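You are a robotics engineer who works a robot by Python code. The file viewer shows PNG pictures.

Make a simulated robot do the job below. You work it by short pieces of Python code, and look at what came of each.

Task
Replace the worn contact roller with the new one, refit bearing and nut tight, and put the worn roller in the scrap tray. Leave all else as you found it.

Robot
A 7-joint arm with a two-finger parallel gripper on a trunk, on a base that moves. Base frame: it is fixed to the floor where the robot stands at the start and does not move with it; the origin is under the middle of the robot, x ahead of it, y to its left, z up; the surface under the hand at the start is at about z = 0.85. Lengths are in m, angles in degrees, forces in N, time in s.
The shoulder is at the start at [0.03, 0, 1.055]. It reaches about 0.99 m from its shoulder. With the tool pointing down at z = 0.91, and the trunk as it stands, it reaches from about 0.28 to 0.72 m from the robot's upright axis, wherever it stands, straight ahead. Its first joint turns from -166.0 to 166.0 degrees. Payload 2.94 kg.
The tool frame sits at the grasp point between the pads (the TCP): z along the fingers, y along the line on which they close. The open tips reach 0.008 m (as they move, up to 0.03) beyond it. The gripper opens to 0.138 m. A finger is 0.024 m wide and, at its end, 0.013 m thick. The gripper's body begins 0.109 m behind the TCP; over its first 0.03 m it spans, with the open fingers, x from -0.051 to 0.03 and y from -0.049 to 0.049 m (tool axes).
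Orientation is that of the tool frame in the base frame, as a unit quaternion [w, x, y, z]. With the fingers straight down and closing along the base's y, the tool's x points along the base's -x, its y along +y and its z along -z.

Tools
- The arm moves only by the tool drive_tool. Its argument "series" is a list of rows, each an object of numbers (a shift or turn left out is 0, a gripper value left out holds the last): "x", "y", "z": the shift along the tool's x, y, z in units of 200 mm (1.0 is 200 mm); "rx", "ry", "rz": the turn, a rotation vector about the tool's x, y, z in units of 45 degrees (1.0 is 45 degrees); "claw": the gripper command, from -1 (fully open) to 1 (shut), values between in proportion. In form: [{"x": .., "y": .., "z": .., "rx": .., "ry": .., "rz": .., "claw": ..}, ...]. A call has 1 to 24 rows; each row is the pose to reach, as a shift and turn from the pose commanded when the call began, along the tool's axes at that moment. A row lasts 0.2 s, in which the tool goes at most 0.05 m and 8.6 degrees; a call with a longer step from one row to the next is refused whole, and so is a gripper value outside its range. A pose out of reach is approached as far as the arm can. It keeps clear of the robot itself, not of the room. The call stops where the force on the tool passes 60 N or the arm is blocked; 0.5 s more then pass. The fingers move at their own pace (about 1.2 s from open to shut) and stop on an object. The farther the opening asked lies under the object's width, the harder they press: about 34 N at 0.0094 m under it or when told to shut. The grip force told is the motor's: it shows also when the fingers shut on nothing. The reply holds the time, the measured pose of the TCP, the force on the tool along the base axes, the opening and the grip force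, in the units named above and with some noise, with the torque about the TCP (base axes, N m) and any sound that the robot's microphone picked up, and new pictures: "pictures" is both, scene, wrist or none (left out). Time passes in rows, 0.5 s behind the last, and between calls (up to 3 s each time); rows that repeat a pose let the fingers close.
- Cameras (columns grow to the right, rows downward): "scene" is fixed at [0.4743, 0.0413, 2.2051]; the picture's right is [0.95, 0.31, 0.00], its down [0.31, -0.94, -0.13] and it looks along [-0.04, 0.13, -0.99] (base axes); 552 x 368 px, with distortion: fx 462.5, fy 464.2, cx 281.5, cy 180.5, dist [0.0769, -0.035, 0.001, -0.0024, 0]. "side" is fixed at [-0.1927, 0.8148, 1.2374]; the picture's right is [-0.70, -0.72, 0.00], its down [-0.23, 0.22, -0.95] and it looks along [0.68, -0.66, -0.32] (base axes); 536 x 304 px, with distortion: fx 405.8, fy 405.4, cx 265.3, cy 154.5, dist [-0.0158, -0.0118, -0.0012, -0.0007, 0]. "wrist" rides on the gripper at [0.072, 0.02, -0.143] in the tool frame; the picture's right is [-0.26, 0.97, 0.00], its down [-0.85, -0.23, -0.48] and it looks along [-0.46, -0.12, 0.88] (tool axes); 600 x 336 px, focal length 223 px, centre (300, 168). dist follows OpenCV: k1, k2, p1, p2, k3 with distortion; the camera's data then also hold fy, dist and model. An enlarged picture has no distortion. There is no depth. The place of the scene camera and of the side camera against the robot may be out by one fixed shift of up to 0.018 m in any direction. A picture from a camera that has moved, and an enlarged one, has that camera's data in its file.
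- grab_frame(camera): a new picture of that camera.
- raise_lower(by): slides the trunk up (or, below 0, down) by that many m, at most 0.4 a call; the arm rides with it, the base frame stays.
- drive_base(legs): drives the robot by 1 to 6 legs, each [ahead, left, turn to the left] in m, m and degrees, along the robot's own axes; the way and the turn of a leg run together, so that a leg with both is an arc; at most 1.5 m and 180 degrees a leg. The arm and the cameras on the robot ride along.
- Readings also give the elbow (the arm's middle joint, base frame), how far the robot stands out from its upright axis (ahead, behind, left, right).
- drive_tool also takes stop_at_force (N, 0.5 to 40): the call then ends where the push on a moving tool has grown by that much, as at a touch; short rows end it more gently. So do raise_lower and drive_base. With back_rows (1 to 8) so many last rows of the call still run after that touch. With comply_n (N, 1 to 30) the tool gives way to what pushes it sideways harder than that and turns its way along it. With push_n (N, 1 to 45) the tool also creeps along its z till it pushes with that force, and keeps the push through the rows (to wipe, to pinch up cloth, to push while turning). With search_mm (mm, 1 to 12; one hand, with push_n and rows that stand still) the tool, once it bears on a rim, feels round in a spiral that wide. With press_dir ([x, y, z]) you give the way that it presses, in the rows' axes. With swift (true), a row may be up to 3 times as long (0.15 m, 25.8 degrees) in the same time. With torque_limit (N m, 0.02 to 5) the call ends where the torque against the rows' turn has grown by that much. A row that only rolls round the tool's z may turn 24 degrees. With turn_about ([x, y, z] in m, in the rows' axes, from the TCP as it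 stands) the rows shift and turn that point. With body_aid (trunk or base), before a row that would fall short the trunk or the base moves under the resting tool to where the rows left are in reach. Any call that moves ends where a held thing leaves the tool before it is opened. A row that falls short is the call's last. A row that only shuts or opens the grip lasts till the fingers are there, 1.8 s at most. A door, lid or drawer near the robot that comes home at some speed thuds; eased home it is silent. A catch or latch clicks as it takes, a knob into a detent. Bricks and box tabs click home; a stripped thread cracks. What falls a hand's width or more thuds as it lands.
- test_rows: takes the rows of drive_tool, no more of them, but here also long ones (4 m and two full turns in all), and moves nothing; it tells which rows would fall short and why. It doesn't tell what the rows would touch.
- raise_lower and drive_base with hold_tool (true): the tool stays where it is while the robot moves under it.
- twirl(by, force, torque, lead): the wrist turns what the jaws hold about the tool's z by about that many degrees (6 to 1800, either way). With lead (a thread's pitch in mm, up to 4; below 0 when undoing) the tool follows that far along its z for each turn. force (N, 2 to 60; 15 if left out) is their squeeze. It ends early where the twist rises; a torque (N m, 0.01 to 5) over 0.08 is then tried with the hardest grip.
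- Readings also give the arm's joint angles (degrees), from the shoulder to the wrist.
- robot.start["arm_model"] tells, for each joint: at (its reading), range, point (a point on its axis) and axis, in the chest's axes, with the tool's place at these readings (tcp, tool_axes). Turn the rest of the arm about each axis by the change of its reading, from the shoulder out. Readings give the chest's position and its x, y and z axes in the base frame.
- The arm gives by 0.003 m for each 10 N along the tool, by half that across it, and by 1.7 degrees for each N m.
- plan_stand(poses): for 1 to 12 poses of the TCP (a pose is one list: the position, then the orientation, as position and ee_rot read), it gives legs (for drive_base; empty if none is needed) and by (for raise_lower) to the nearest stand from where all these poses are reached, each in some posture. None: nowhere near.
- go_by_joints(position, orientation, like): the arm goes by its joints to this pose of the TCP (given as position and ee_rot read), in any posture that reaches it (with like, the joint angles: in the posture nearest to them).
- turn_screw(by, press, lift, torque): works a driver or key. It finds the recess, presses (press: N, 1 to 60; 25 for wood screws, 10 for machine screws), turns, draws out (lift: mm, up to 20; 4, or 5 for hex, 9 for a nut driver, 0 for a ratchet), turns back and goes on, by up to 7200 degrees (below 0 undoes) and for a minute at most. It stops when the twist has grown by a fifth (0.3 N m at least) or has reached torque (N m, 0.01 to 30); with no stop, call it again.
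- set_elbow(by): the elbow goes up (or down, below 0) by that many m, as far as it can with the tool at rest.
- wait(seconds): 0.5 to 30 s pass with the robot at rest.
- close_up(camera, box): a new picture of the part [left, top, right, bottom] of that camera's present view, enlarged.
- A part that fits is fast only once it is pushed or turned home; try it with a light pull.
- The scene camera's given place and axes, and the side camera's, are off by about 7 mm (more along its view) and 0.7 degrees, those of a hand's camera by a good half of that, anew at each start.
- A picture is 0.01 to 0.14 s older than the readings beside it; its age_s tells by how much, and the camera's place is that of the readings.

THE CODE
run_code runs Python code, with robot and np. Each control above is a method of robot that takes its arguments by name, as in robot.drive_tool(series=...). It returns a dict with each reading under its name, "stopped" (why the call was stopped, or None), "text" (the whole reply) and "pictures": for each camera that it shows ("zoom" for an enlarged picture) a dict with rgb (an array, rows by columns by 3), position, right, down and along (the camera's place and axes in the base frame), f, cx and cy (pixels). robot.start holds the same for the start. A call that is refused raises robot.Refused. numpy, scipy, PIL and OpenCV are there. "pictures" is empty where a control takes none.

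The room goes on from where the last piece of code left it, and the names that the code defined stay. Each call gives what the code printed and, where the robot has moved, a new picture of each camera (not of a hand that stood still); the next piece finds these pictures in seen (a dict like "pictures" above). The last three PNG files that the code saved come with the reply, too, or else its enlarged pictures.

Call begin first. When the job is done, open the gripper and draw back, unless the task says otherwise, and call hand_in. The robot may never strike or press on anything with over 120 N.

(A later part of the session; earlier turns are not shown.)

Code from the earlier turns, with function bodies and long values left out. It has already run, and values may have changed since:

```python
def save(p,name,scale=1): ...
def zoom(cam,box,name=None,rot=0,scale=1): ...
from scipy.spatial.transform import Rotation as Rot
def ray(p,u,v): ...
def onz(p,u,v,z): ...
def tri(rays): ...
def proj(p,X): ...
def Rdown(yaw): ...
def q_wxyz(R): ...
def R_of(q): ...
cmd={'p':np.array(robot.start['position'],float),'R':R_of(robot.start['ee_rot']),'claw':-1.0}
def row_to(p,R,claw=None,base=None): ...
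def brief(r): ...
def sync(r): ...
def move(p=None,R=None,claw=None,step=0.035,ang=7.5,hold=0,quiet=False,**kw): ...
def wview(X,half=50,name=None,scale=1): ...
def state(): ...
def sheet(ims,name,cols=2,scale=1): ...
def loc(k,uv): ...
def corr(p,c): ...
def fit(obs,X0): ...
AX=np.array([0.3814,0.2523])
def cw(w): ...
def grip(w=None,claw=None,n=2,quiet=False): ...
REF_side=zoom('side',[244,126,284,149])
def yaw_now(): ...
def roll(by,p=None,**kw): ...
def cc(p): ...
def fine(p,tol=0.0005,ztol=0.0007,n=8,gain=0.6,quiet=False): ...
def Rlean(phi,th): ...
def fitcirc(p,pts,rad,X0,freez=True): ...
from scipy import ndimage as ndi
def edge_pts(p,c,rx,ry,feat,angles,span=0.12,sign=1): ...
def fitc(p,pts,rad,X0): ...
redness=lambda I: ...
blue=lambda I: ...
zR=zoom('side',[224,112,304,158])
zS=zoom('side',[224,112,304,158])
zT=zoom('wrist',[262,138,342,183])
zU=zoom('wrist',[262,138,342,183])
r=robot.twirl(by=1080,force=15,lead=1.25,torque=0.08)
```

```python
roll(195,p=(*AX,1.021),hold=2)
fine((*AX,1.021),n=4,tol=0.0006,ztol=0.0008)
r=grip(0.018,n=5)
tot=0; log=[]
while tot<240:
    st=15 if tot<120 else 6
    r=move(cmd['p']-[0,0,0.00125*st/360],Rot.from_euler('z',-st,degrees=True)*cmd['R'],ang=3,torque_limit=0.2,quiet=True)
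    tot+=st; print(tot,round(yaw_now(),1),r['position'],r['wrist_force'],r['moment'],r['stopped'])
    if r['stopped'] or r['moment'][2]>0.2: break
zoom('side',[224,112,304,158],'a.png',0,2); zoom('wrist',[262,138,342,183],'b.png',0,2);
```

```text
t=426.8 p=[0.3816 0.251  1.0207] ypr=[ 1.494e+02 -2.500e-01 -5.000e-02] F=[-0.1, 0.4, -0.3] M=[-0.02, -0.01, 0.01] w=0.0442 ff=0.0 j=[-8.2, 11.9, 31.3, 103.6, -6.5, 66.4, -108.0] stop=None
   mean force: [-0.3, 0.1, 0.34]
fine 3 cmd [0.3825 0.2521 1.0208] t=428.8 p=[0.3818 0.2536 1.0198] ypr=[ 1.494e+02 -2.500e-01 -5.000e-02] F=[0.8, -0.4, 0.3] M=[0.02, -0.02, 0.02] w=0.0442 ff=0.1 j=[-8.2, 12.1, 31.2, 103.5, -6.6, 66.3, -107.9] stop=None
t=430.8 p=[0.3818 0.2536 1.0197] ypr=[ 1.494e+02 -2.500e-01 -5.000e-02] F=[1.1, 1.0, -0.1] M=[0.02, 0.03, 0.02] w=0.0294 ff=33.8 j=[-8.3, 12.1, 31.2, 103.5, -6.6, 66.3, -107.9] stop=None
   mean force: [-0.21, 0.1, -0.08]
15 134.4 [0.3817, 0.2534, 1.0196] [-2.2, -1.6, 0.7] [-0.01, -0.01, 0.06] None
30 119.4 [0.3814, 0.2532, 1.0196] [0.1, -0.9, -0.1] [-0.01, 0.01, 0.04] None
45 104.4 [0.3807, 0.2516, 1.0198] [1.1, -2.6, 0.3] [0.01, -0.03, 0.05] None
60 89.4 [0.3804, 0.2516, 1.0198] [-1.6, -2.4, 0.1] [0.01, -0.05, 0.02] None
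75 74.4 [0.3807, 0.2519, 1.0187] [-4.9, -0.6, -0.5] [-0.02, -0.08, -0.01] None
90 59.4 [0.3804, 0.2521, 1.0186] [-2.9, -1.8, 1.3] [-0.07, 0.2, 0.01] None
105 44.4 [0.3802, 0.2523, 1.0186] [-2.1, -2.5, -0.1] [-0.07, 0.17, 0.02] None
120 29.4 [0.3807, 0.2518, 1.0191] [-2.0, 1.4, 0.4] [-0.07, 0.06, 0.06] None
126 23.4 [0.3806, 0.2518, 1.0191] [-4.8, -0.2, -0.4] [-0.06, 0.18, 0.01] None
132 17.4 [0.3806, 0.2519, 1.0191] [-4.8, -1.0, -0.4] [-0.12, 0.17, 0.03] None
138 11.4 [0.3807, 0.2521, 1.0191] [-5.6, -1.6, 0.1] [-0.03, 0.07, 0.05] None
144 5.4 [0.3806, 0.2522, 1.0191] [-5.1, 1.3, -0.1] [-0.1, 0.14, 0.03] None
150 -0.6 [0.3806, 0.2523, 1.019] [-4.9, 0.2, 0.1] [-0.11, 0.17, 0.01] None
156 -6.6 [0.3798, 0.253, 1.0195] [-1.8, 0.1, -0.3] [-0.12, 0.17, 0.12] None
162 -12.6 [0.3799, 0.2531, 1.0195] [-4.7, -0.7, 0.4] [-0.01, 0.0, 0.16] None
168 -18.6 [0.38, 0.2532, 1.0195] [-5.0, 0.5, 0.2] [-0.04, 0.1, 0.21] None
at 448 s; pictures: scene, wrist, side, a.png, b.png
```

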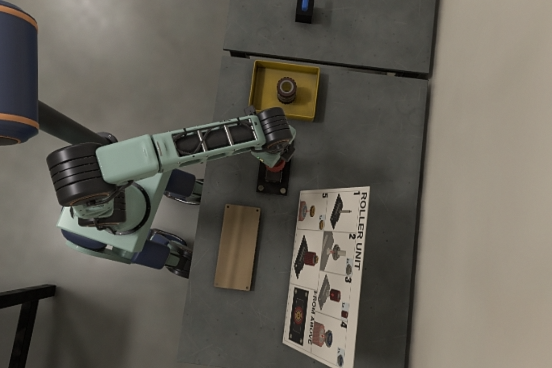

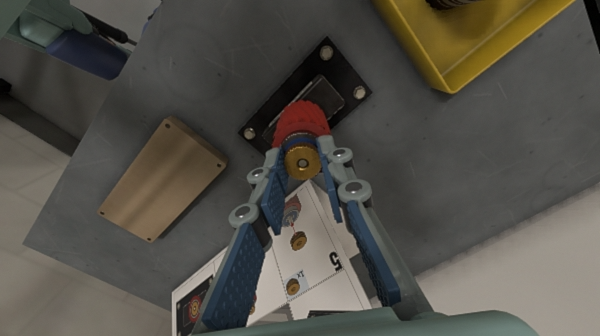

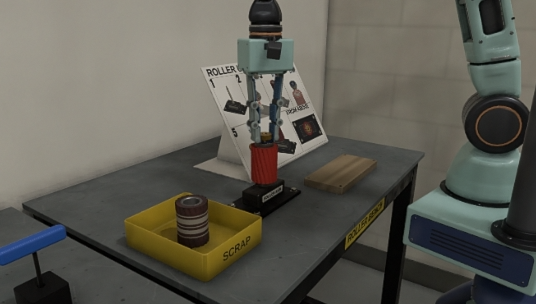

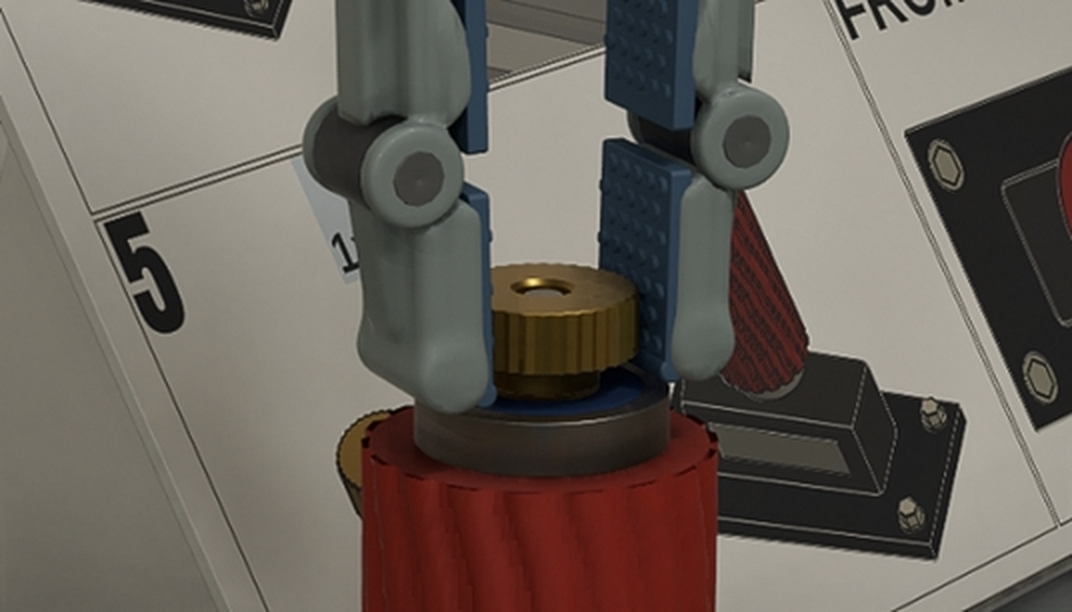

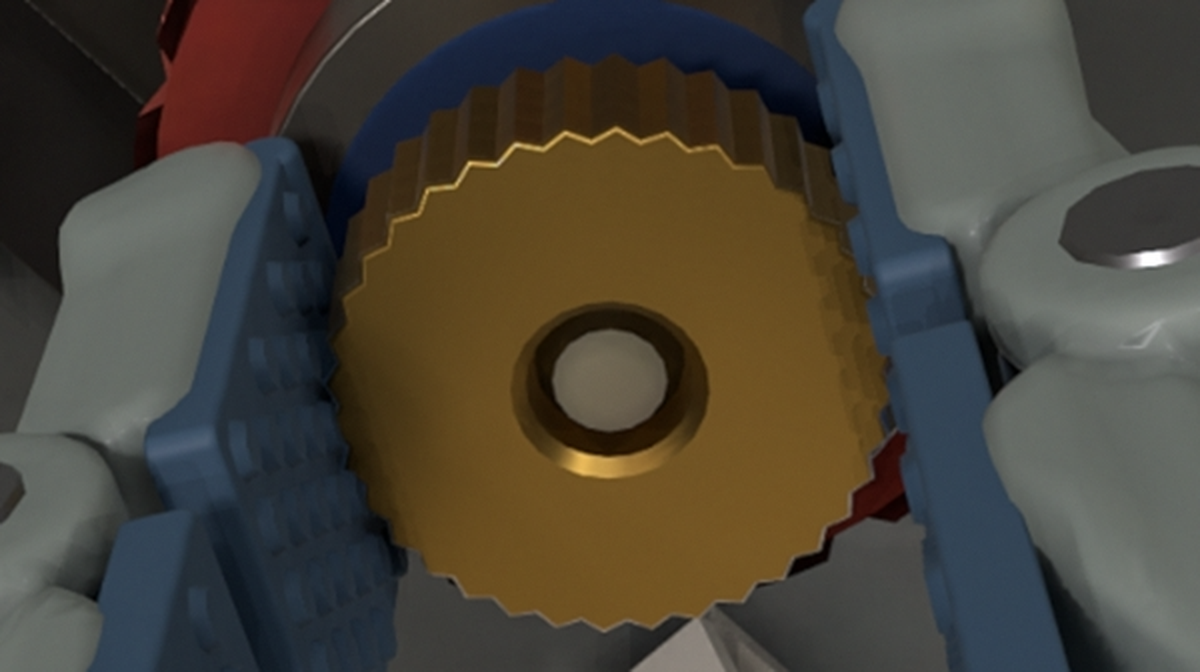

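```python
for k in range(14):
    r=move(None,Rot.from_euler('z',-3,degrees=True)*cmd['R'],ang=1.0,torque_limit=0.25,quiet=True)
    print(round(yaw_now(),1),brief(r))
    if r['stopped'] or r['moment'][2]>0.48: break
r=state(); print(brief(r))
zoom('side',[224,112,304,158],'a.png',0,2); zoom('wrist',[262,138,342,183],'b.png',0,2);
```

```text
-21.6 t=449.1 p=[0.38   0.2532 1.0195] ypr=[-20.62   0.34  -0.06] F=[-3.0, 0.2, -0.7] M=[0.06, -0.01, 0.24] w=0.0294 ff=33.6 j=[-24.7, 10.8, 12.4, 103.7, -2.2, 65.9, 58.4] stop=None
-24.6 t=449.9 p=[0.3808 0.252  1.0196] ypr=[-23.9    0.27   0.18] F=[-2.7, 1.2, -0.6] M=[-0.08, 0.13, 0.22] w=0.0294 ff=34.3 j=[-25.0, 10.7, 12.0, 103.8, -2.2, 65.7, 61.7] stop=None
-27.6 t=450.8 p=[0.3817 0.2538 1.0183] ypr=[-26.6    0.03   0.11] F=[-2.8, 0.3, 0.6] M=[0.07, 0.03, 0.21] w=0.0294 ff=33.2 j=[-25.2, 10.7, 11.7, 103.7, -2.1, 65.7, 64.2] stop=None
-30.6 t=451.8 p=[0.3821 0.2534 1.0183] ypr=[-29.8    0.06   0.22] F=[-0.2, 1.6, -0.2] M=[-0.04, 0.01, 0.23] w=0.0294 ff=33.6 j=[-25.5, 10.5, 11.4, 104.0, -2.1, 65.5, 67.3] stop=None
-33.6 t=453.3 p=[0.382  0.2534 1.0183] ypr=[-32.63   0.06   0.22] F=[0.0, -0.8, -0.6] M=[0.05, -0.03, 0.24] w=0.0294 ff=32.9 j=[-25.8, 10.5, 11.1, 103.9, -2.2, 65.5, 70.3] stop=None
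-36.6 t=454.7 p=[0.382  0.2535 1.0184] ypr=[-35.75   0.     0.  ] F=[-0.7, 1.1, -2.8] M=[0.02, -0.03, 0.21] w=0.0294 ff=33.5 j=[-26.1, 10.6, 10.8, 103.9, -2.1, 65.7, 73.4] stop=None
-39.6 t=455.6 p=[0.382  0.2534 1.0184] ypr=[-39.01   0.15   0.07] F=[-1.7, -1.4, -0.4] M=[-0.02, -0.02, 0.29] w=0.0289 ff=33.1 j=[-26.4, 10.6, 10.5, 103.8, -2.1, 65.8, 76.5] stop=None
-42.6 t=456.6 p=[0.382  0.2534 1.0184] ypr=[-41.69   0.07  -0.15] F=[-3.0, -2.9, -0.3] M=[0.04, 0.06, 0.28] w=0.0289 ff=33.4 j=[-26.7, 10.8, 10.2, 103.6, -2.0, 65.9, 79.2] stop=None
-45.6 t=457.7 p=[0.3828 0.2524 1.0185] ypr=[-44.56   0.     0.  ] F=[-3.1, -1.6, 0.2] M=[0.02, -0.04, 0.37] w=0.0292 ff=33.7 j=[-26.9, 10.7, 9.9, 103.7, -2.0, 65.8, 82.1] stop=None
-48.6 t=458.5 p=[0.3831 0.2521 1.0186] ypr=[-47.54  -0.05  -0.1 ] F=[-0.8, -0.7, 0.2] M=[0.0, -0.02, 0.43] w=0.0292 ff=33.6 j=[-27.2, 10.7, 9.6, 103.6, -2.0, 65.9, 85.0] stop=None
-51.6 t=459.4 p=[0.3829 0.252  1.0187] ypr=[-5.093e+01  5.000e-02  1.000e-01] F=[-1.2, -0.8, -0.6] M=[-0.1, 0.02, 0.37] w=0.0294 ff=33.3 j=[-27.3, 10.5, 9.2, 103.9, -1.8, 65.7, 88.1] stop=None
-54.6 t=460.1 p=[0.3827 0.2523 1.0188] ypr=[-53.49  -0.21  -0.15] F=[0.0, -3.1, -3.4] M=[-0.07, -0.04, 0.32] w=0.0294 ff=33.2 j=[-27.8, 10.6, 9.0, 103.7, -2.0, 65.9, 91.0] stop=None
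-57.6 t=461.0 p=[0.3828 0.2522 1.0188] ypr=[-5.672e+01 -1.000e-02 -2.600e-01] F=[-1.9, -3.6, -2.6] M=[-0.02, -0.06, 0.28] w=0.0294 ff=33.6 j=[-28.0, 10.8, 8.7, 103.4, -1.9, 66.2, 94.1] stop=None
-60.6 t=462.0 p=[0.3828 0.2519 1.0187] ypr=[-6.01e+01  1.00e-01 -6.00e-02] F=[-3.1, -3.0, -0.4] M=[0.03, 0.02, 0.2] w=0.0294 ff=34.2 j=[-28.2, 10.8, 8.3, 103.5, -1.7, 66.1, 97.2] stop=None
t=462.5 p=[0.3828 0.2519 1.0187] ypr=[-6.016e+01  4.000e-02 -1.600e-01] F=[-3.4, -3.1, 0.1] M=[-0.04, 0.01, 0.16] w=0.0294 ff=33.6 j=[-28.2, 10.8, 8.3, 103.5, -1.7, 66.1, 97.3] stop=None
   mean force: [-3.15, -2.72, 0.06]
at 462 s; pictures: scene, wrist, side, a.png, b.png
```

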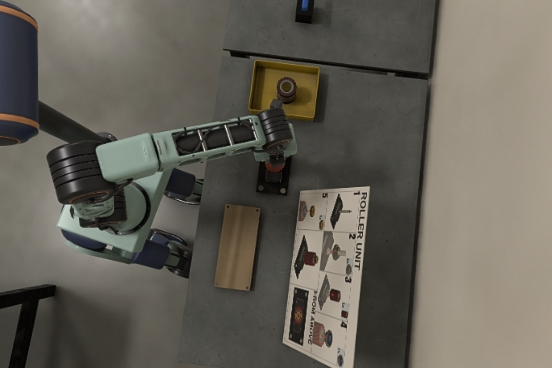

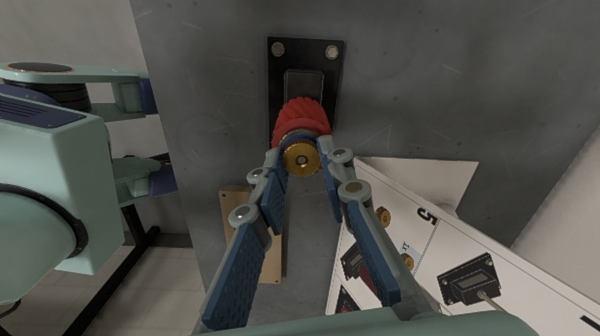

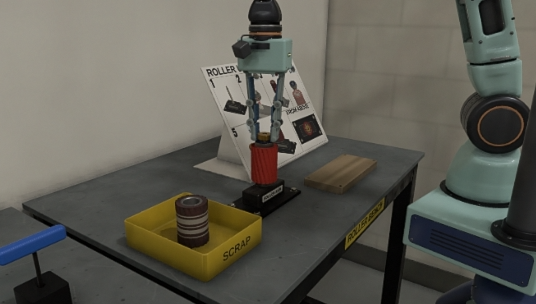

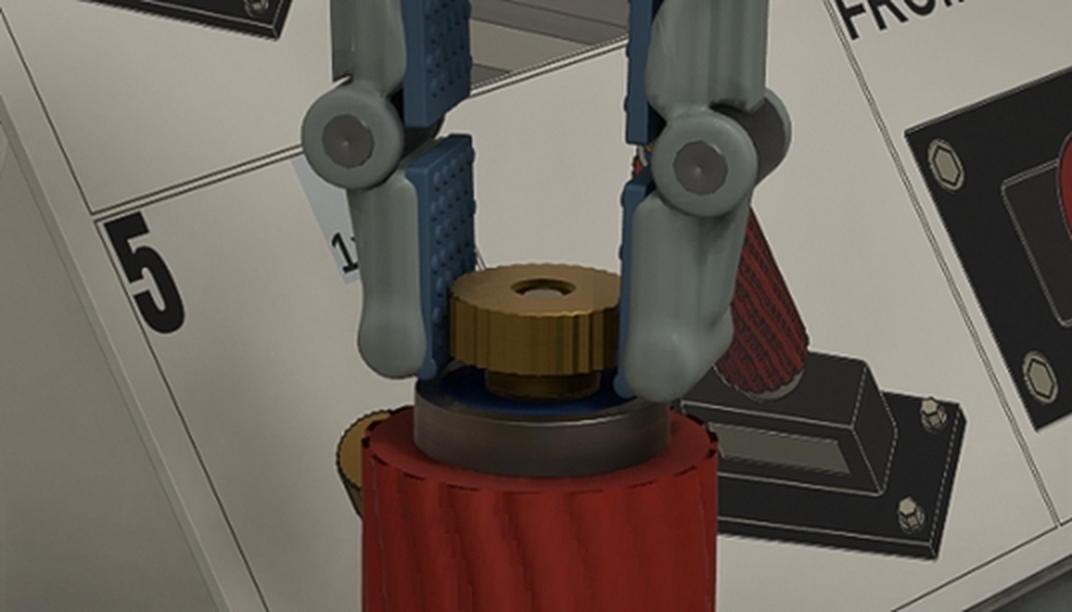

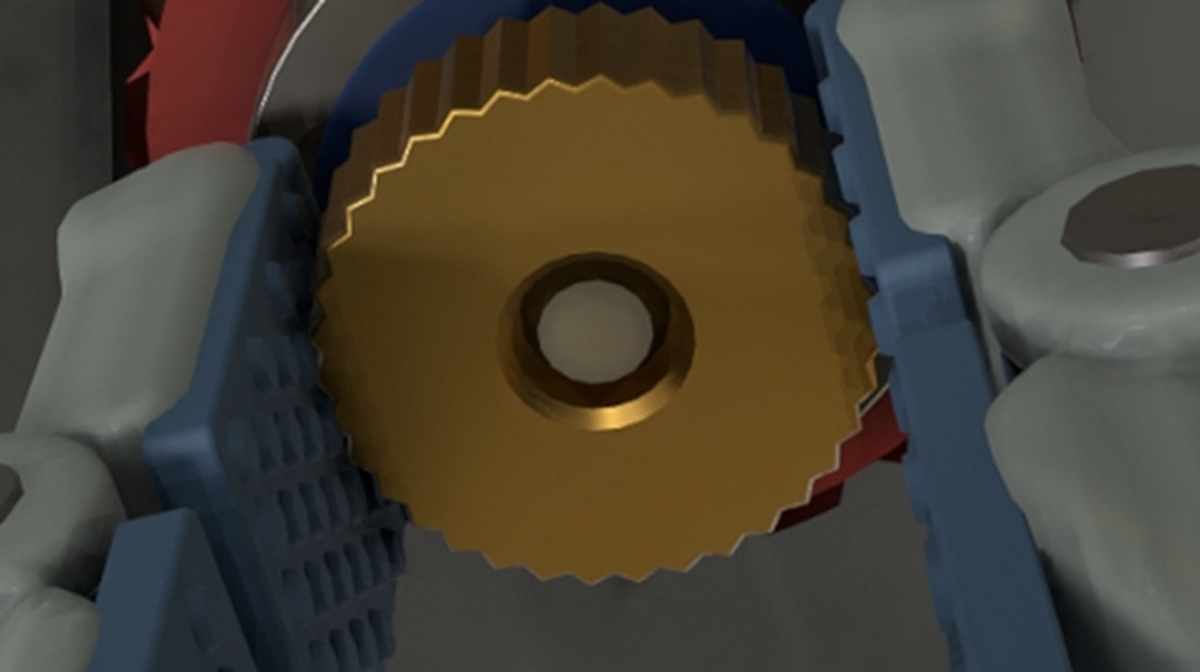

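```python
base_keys=set(robot.start.keys())
def phase():
    z=zoom('wrist',[262,134,342,186]); p=cc(z); I=z['rgb'].astype(float)
    yel=ndi.gaussian_filter((I[...,0]-I[...,2])/(I.sum(-1)+30),0.7)
    # hole centre from the grey stud tip
    sat=(I.max(-1)-I.min(-1))/(I.max(-1)+1); m=(sat<0.42)&(I.sum(-1)>120); lab,n=ndi.label(ndi.binary_opening(m,iterations=3))
    cs=ndi.center_of_mass(m,lab,range(1,n+1)); cy,cx=min(cs,key=lambda c:np.hypot(c[0]-185,c[1]-300))
    Cn=onz(p,cx+.5,cy+.5,1.0092)
    d=Cn[:2]-p['position'][:2]; a0=np.degrees(np.arctan2(d[1],d[0]))
    A=np.radians(a0+np.arange(-40,40,0.25)); rr=np.arange(0.0125,0.0175,0.0001); prof=[]
    for a in A:
        uv=np.array([proj(p,(Cn[0]+q*np.cos(a),Cn[1]+q*np.sin(a),1.010)) for q in rr])
        prof.append(ndi.map_coordinates(yel,[uv[:,1]-.5,uv[:,0]-.5],order=1,mode='nearest').sum())
    prof=np.array(prof); prof-=np.polyval(np.polyfit(A-A.mean(),prof,4),A-A.mean())
    h=(prof*np.exp(1j*36*A)).mean()
    return round(np.degrees(np.angle(h))/36%10,1),round(abs(h)/prof.std(),2),z
ph=phase(); print('held',ph[:2])
grip(0.044,n=3); r=state(); sync(r); print('open',phase()[:2])
move((*AX,1.021),Rdown(0),hold=2,ang=8); print('open, rolled back',phase()[:2])
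fine((*AX,1.0205),n=4,tol=0.0006,ztol=0.0008)
r=grip(claw=1.0,n=5); print('gripped',phase()[:2])
ims=[]
for k in range(14):
    r=move(None,Rot.from_euler('z',-2.5,degrees=True)*cmd['R'],ang=1.25,torque_limit=0.5,quiet=True)
    ph=phase(); ims.append(ph[2]['rgb'])
    print(round(yaw_now(),1),'Mz',r['moment'][2],'F',r['wrist_force'],'w',r['grip_width'],'teeth',ph[:2],r['stopped'],{k:r[k] for k in set(r)-base_keys-{"joints allow a turn about the tool's z of"}})
    if r['stopped'] or r['moment'][2]>0.6: break
sheet(ims[::4],'a.png')
```

```text
held (np.float64(3.8), np.float64(0.65))
t=464.5 p=[0.38   0.2522 1.0179] ypr=[-60.16   0.08  -0.31] F=[-0.2, -0.1, -0.3] M=[0.0, 0.02, 0.04] w=0.0441 ff=0.1 j=[-28.2, 10.8, 8.3, 103.8, -1.7, 65.8, 97.3] stop=None
   mean force: [0.04, -0.19, -0.02]
open (np.float64(4.0), np.float64(0.7))
t=467.1 p=[0.3851 0.2529 1.0223] ypr=[-0.12 -0.23  0.34] F=[0.3, -0.2, -0.5] M=[-0.01, 0.03, 0.02] w=0.0441 ff=0.1 j=[-22.8, 10.8, 14.3, 103.2, -2.7, 66.0, 38.1] stop=None
   mean force: [0.29, 0.2, -0.26]
open, rolled back (np.float64(3.8), np.float64(0.59))
fine 3 cmd [0.3785 0.2518 1.0188] t=468.6 p=[0.3809 0.252  1.0202] ypr=[-0.34 -0.23  0.34] F=[-0.3, 0.0, 0.3] M=[0.01, -0.02, 0.02] w=0.0441 ff=0.2 j=[-22.9, 10.4, 14.3, 104.0, -2.6, 65.6, 38.3] stop=None
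t=470.2 p=[0.3803 0.2528 1.0192] ypr=[-0.12 -0.34  0.23] F=[-0.7, 2.7, -1.0] M=[0.11, 0.01, -0.01] w=0.0291 ff=34.4 j=[-23.0, 10.5, 14.4, 103.9, -2.9, 65.5, 38.6] stop=None
   mean force: [-0.2, 2.32, -0.02]
gripped (np.float64(3.8), np.float64(0.69))
-2.5 Mz 0.49 F [2.2, 1.5, 0.1] w 0.0291 teeth (np.float64(3.6), np.float64(0.7)) None {}
-5.0 Mz 0.36 F [2.0, 0.5, -0.4] w 0.0297 teeth (np.float64(3.6), np.float64(0.67)) None {}
-7.5 Mz 0.31 F [0.9, 1.8, 0.7] w 0.0297 teeth (np.float64(3.6), np.float64(0.66)) None {}
-10.0 Mz 0.31 F [-0.4, 2.8, 0.3] w 0.0297 teeth (np.float64(3.5), np.float64(0.6)) None {}
-12.5 Mz 0.26 F [-0.8, 3.8, -0.7] w 0.0297 teeth (np.float64(3.6), np.float64(0.64)) None {}
-15.0 Mz 0.17 F [0.1, 3.7, -0.3] w 0.0293 teeth (np.float64(3.8), np.float64(0.65)) None {}
-17.5 Mz 0.19 F [-0.1, 2.1, -0.4] w 0.0293 teeth (np.float64(3.7), np.float64(0.63)) None {}
-20.0 Mz 0.22 F [-0.6, 3.9, 0.0] w 0.0287 teeth (np.float64(3.7), np.float64(0.65)) None {}
-22.5 Mz 0.36 F [-0.1, 2.2, -0.4] w 0.029 teeth (np.float64(3.8), np.float64(0.68)) None {}
-25.0 Mz 0.43 F [1.5, 5.7, -0.2] w 0.029 teeth (np.float64(3.6), np.float64(0.69)) None {}
-27.5 Mz 0.39 F [-0.5, 3.5, -0.2] w 0.029 teeth (np.float64(3.7), np.float64(0.7)) None {}
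-30.0 Mz 0.35 F [-0.6, 4.4, -0.1] w 0.0297 teeth (np.float64(3.7), np.float64(0.69)) None {}
-32.5 Mz 0.27 F [-1.0, 4.6, 0.3] w 0.0297 teeth (np.float64(3.7), np.float64(0.7)) None {}
-35.0 Mz 0.21 F [1.5, 5.2, -0.1] w 0.0297 teeth (np.float64(3.7), np.float64(0.69)) None {}
at 481 s; pictures: scene, wrist, side, a.png
```

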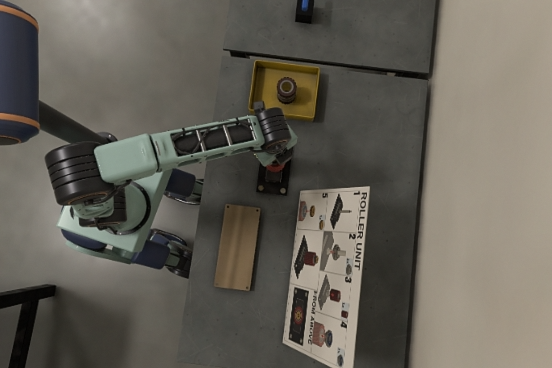

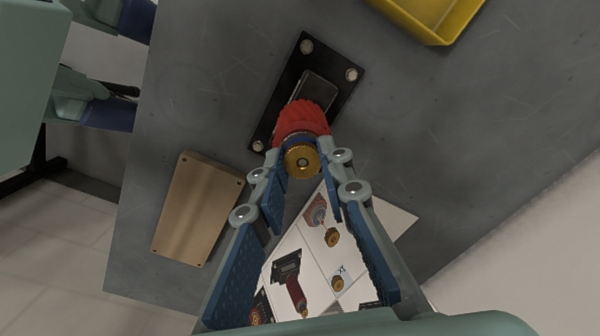

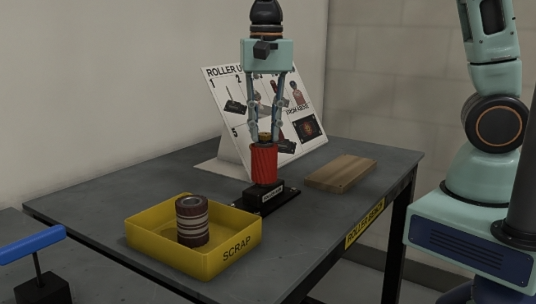

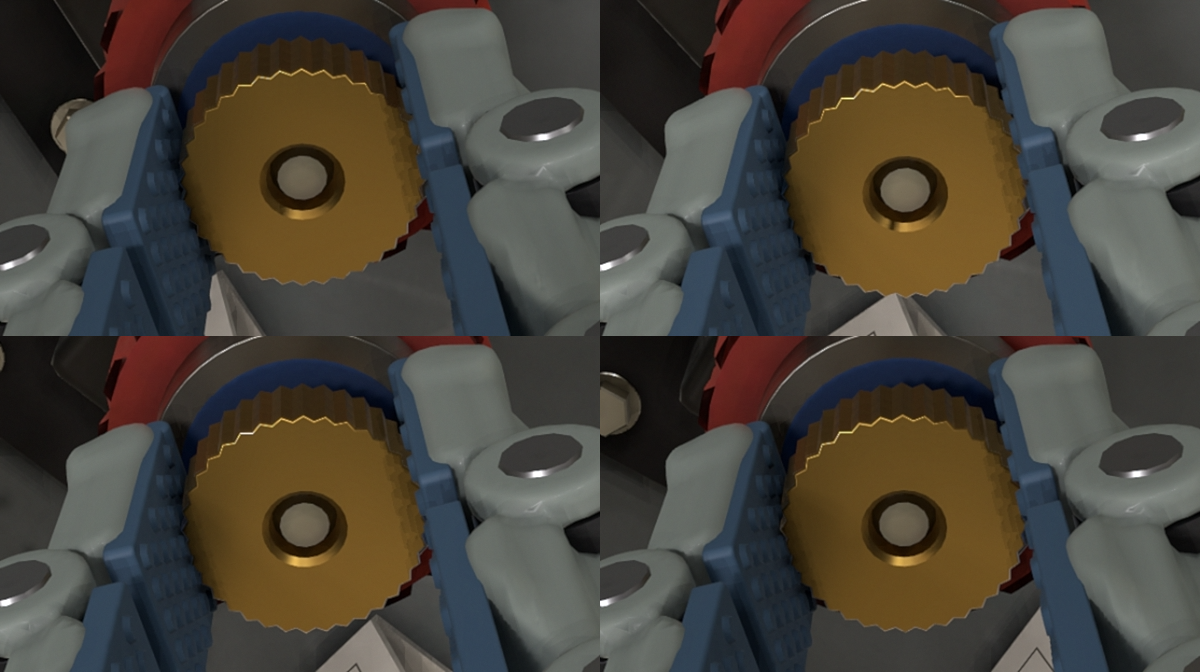

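```python
grip(0.045,n=3); r=state(); sync(r)
move((*AX,1.0205),Rdown(-45),hold=2)
print('teeth',phase()[:2])
now=[zoom('side',[244,126,284,149])['rgb'].astype(float) for _ in range(3)]
now=np.mean(now,0); ref=REF_side['rgb'].astype(float)
sheet([ref.astype(np.uint8),now.astype(np.uint8)],'a.png',cols=1,scale=2)
def shift(box):
    x0,y0,x1,y1=box; f=lambda I:ndi.gaussian_gradient_magnitude(I.mean(-1),1.5)
    a,b=f(ref),f(now); best=[]
    for dy in np.arange(-3,3.01,0.05):
        bb=ndi.shift(b[y0-8:y1+8,x0:x1],(-dy,0),order=3)[8:-8]
        best.append((np.corrcoef(a[y0:y1,x0:x1].ravel(),bb.ravel())[0,1],dy))
    return np.round(max(best),3)
print('px per mm',REF_side['f']/835)
print('nut top edge',shift((215,45,335,70)),'hole',shift((235,62,315,100)),'knurl bottom',shift((215,150,335,175)),'bearing rim',shift((190,195,360,225)))
move((*AX,1.06),step=0.01)
move((*AX,1.12),claw=-1,hold=3)
zoom('side',[214,115,314,215],'b.png',0,2); wview((*AX,1.0),50,'c.png',2);
```

```text
t=482.5 p=[0.3802 0.2506 1.0191] ypr=[-34.55   0.14   0.44] F=[0.2, 0.1, -0.1] M=[0.0, -0.02, 0.0] w=0.0447 ff=0.1 j=[-25.9, 10.3, 10.9, 104.2, -1.9, 65.4, 72.1] stop=None
   mean force: [0.28, 0.86, 0.04]
t=484.0 p=[0.3812 0.253  1.0215] ypr=[-45.8   -0.21   0.09] F=[0.3, 1.2, 0.1] M=[-0.01, 0.02, 0.0] w=0.0447 ff=0.1 j=[-27.3, 10.5, 9.9, 103.5, -2.3, 66.0, 83.7] stop=None
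   mean force: [0.02, -0.37, -0.24]
teeth (np.float64(4.0), np.float64(0.7))
px per mm 6.458562874251497
nut top edge [0.75 1.35] hole [0.982 0.05 ] knurl bottom [0.057 3.   ] bearing rim [ 0.976 -0.3  ]
t=485.2 p=[0.3831 0.2529 1.0617] ypr=[-45.65  -0.21   0.09] F=[0.5, -0.2, -0.1] M=[-0.01, 0.01, 0.0] w=0.0447 ff=0.0 j=[-27.0, 9.0, 9.9, 98.7, -1.9, 72.4, 83.0] stop=None
t=486.3 p=[0.3836 0.2536 1.1204] ypr=[-45.8   0.    0. ] F=[0.5, -0.3, -0.1] M=[0.02, 0.01, -0.01] w=0.138 ff=0.0 j=[-27.0, 8.2, 10.0, 90.0, -1.6, 82.0, 82.9] stop=None
   mean force: [-0.02, 0.32, 0.85]
at 486 s; pictures: scene, wrist, side, a.png, b.png, c.png
```

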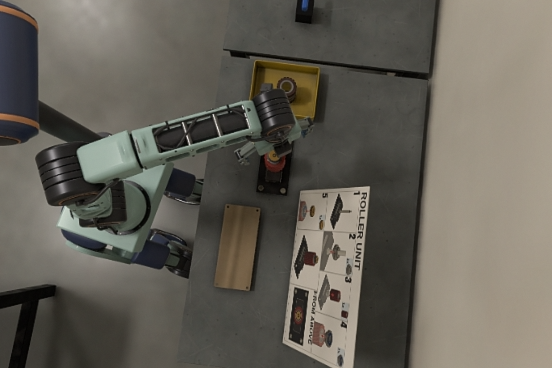

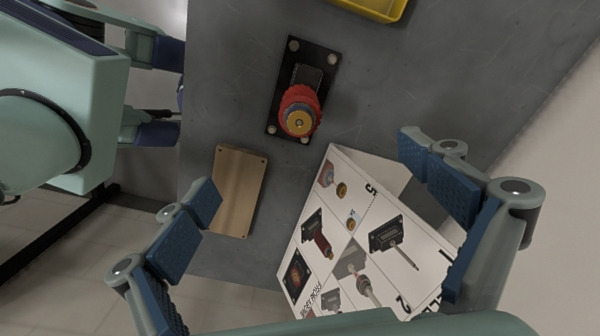

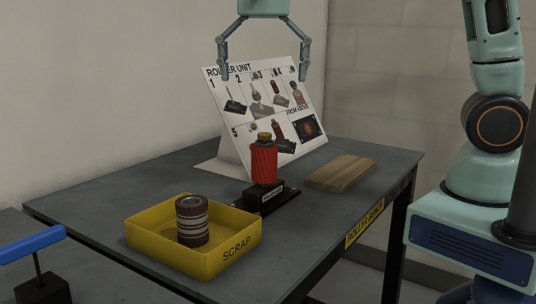

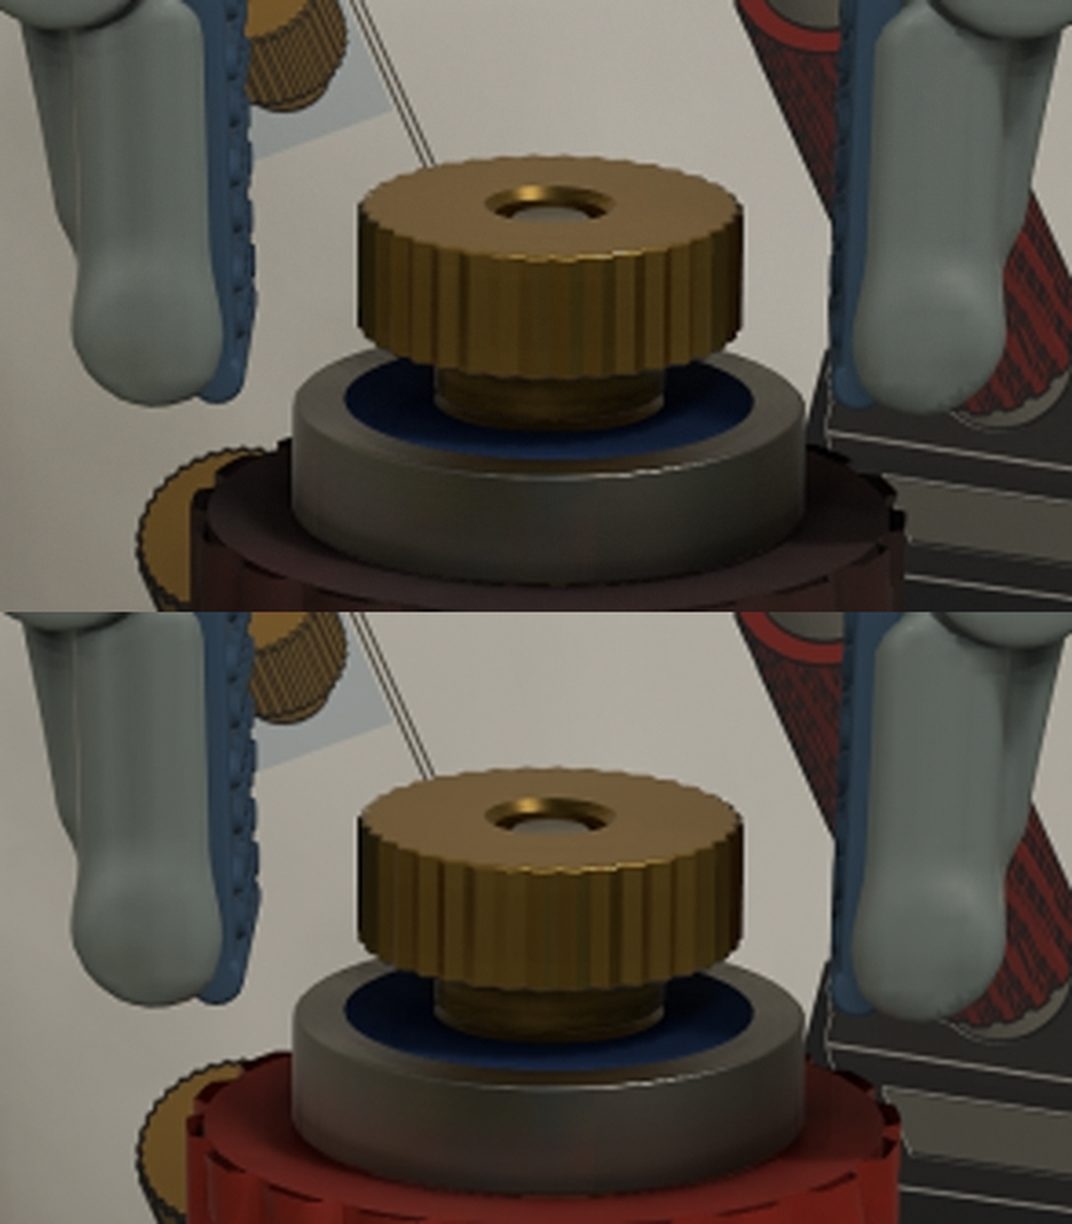

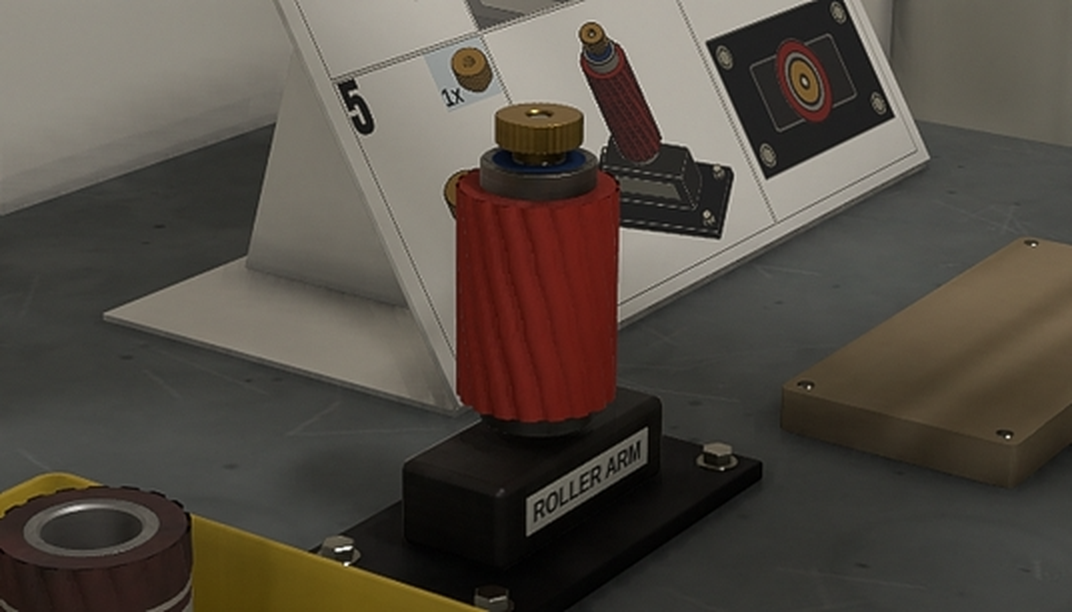

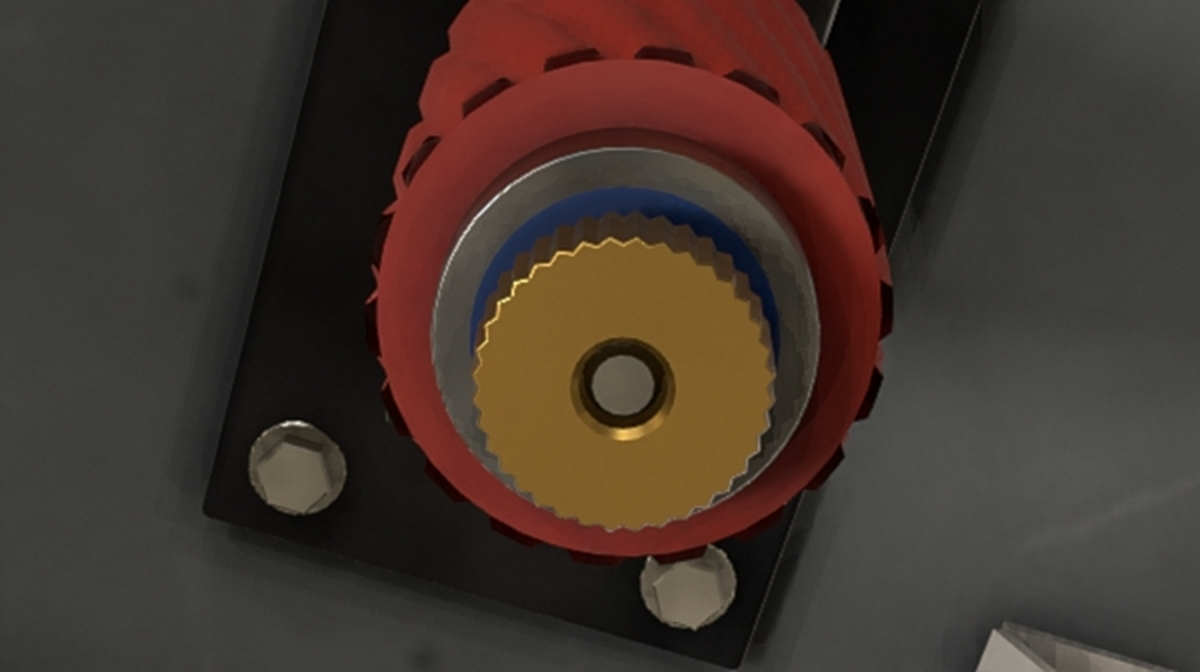

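```python
print('top edge',shift((225,68,330,88)),'hole',shift((238,88,312,116)),'knurl bottom',shift((225,176,330,196)),'hub foot',shift((235,202,315,222)),'fixed card line',shift((170,10,215,60)))
move((0.385,0.25,1.18))
move((0.4259,0.0761,1.18),Rdown(0),hold=2)
zoom('scene',[215,45,345,205],'a.png',0,2);
```

```text
top edge [ 0.982 -0.   ] hole [ 0.987 -0.   ] knurl bottom [ 0.814 -0.05 ] hub foot [ 0.955 -0.15 ] fixed card line [ 1. -0.]
t=487.1 p=[0.3849 0.2527 1.1771] ypr=[-45.8   -0.06   0.15] F=[-0.2, -0.7, -0.1] M=[0.0, -0.04, 0.04] w=0.138 ff=0.0 j=[-26.9, 8.5, 10.0, 80.2, -1.6, 91.4, 82.5] stop=None
t=489.1 p=[0.4244 0.0749 1.1841] ypr=[-0.46 -0.11  0.  ] F=[-0.7, -1.1, 0.4] M=[0.0, -0.04, -0.01] w=0.138 ff=0.1 j=[-10.0, 2.9, 0.8, 85.7, 0.0, 91.3, 11.1] stop=None
   mean force: [0.14, -0.32, -0.29]
at 489 s; pictures: scene, wrist, side, a.png
```

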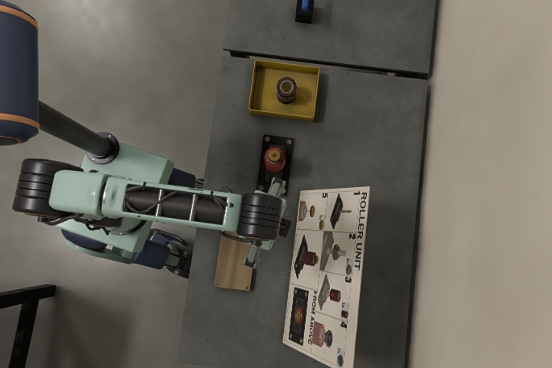

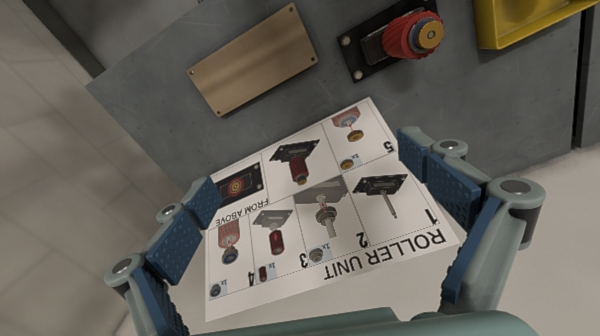

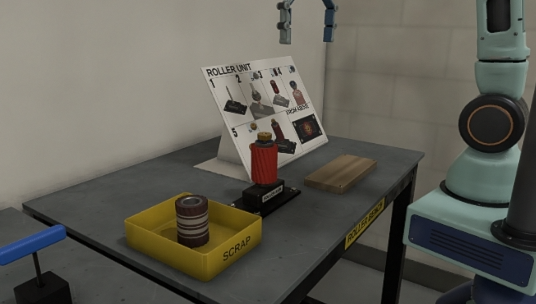

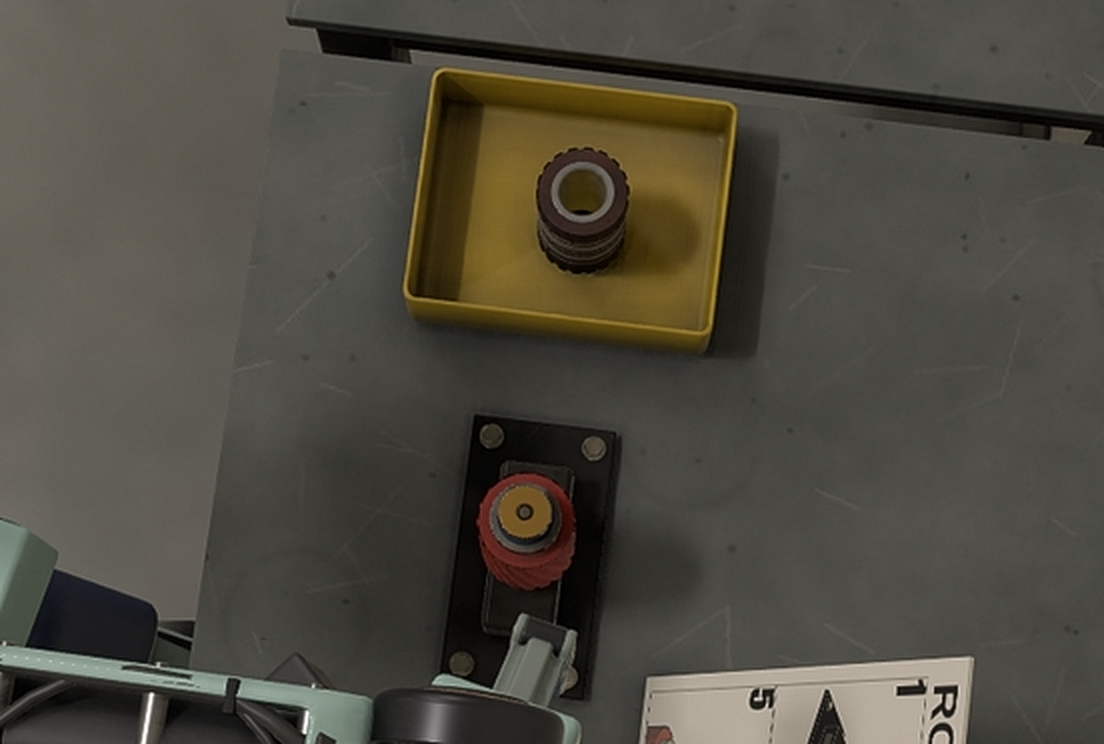

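Request:
hand_in()

```text
Handed in.
```

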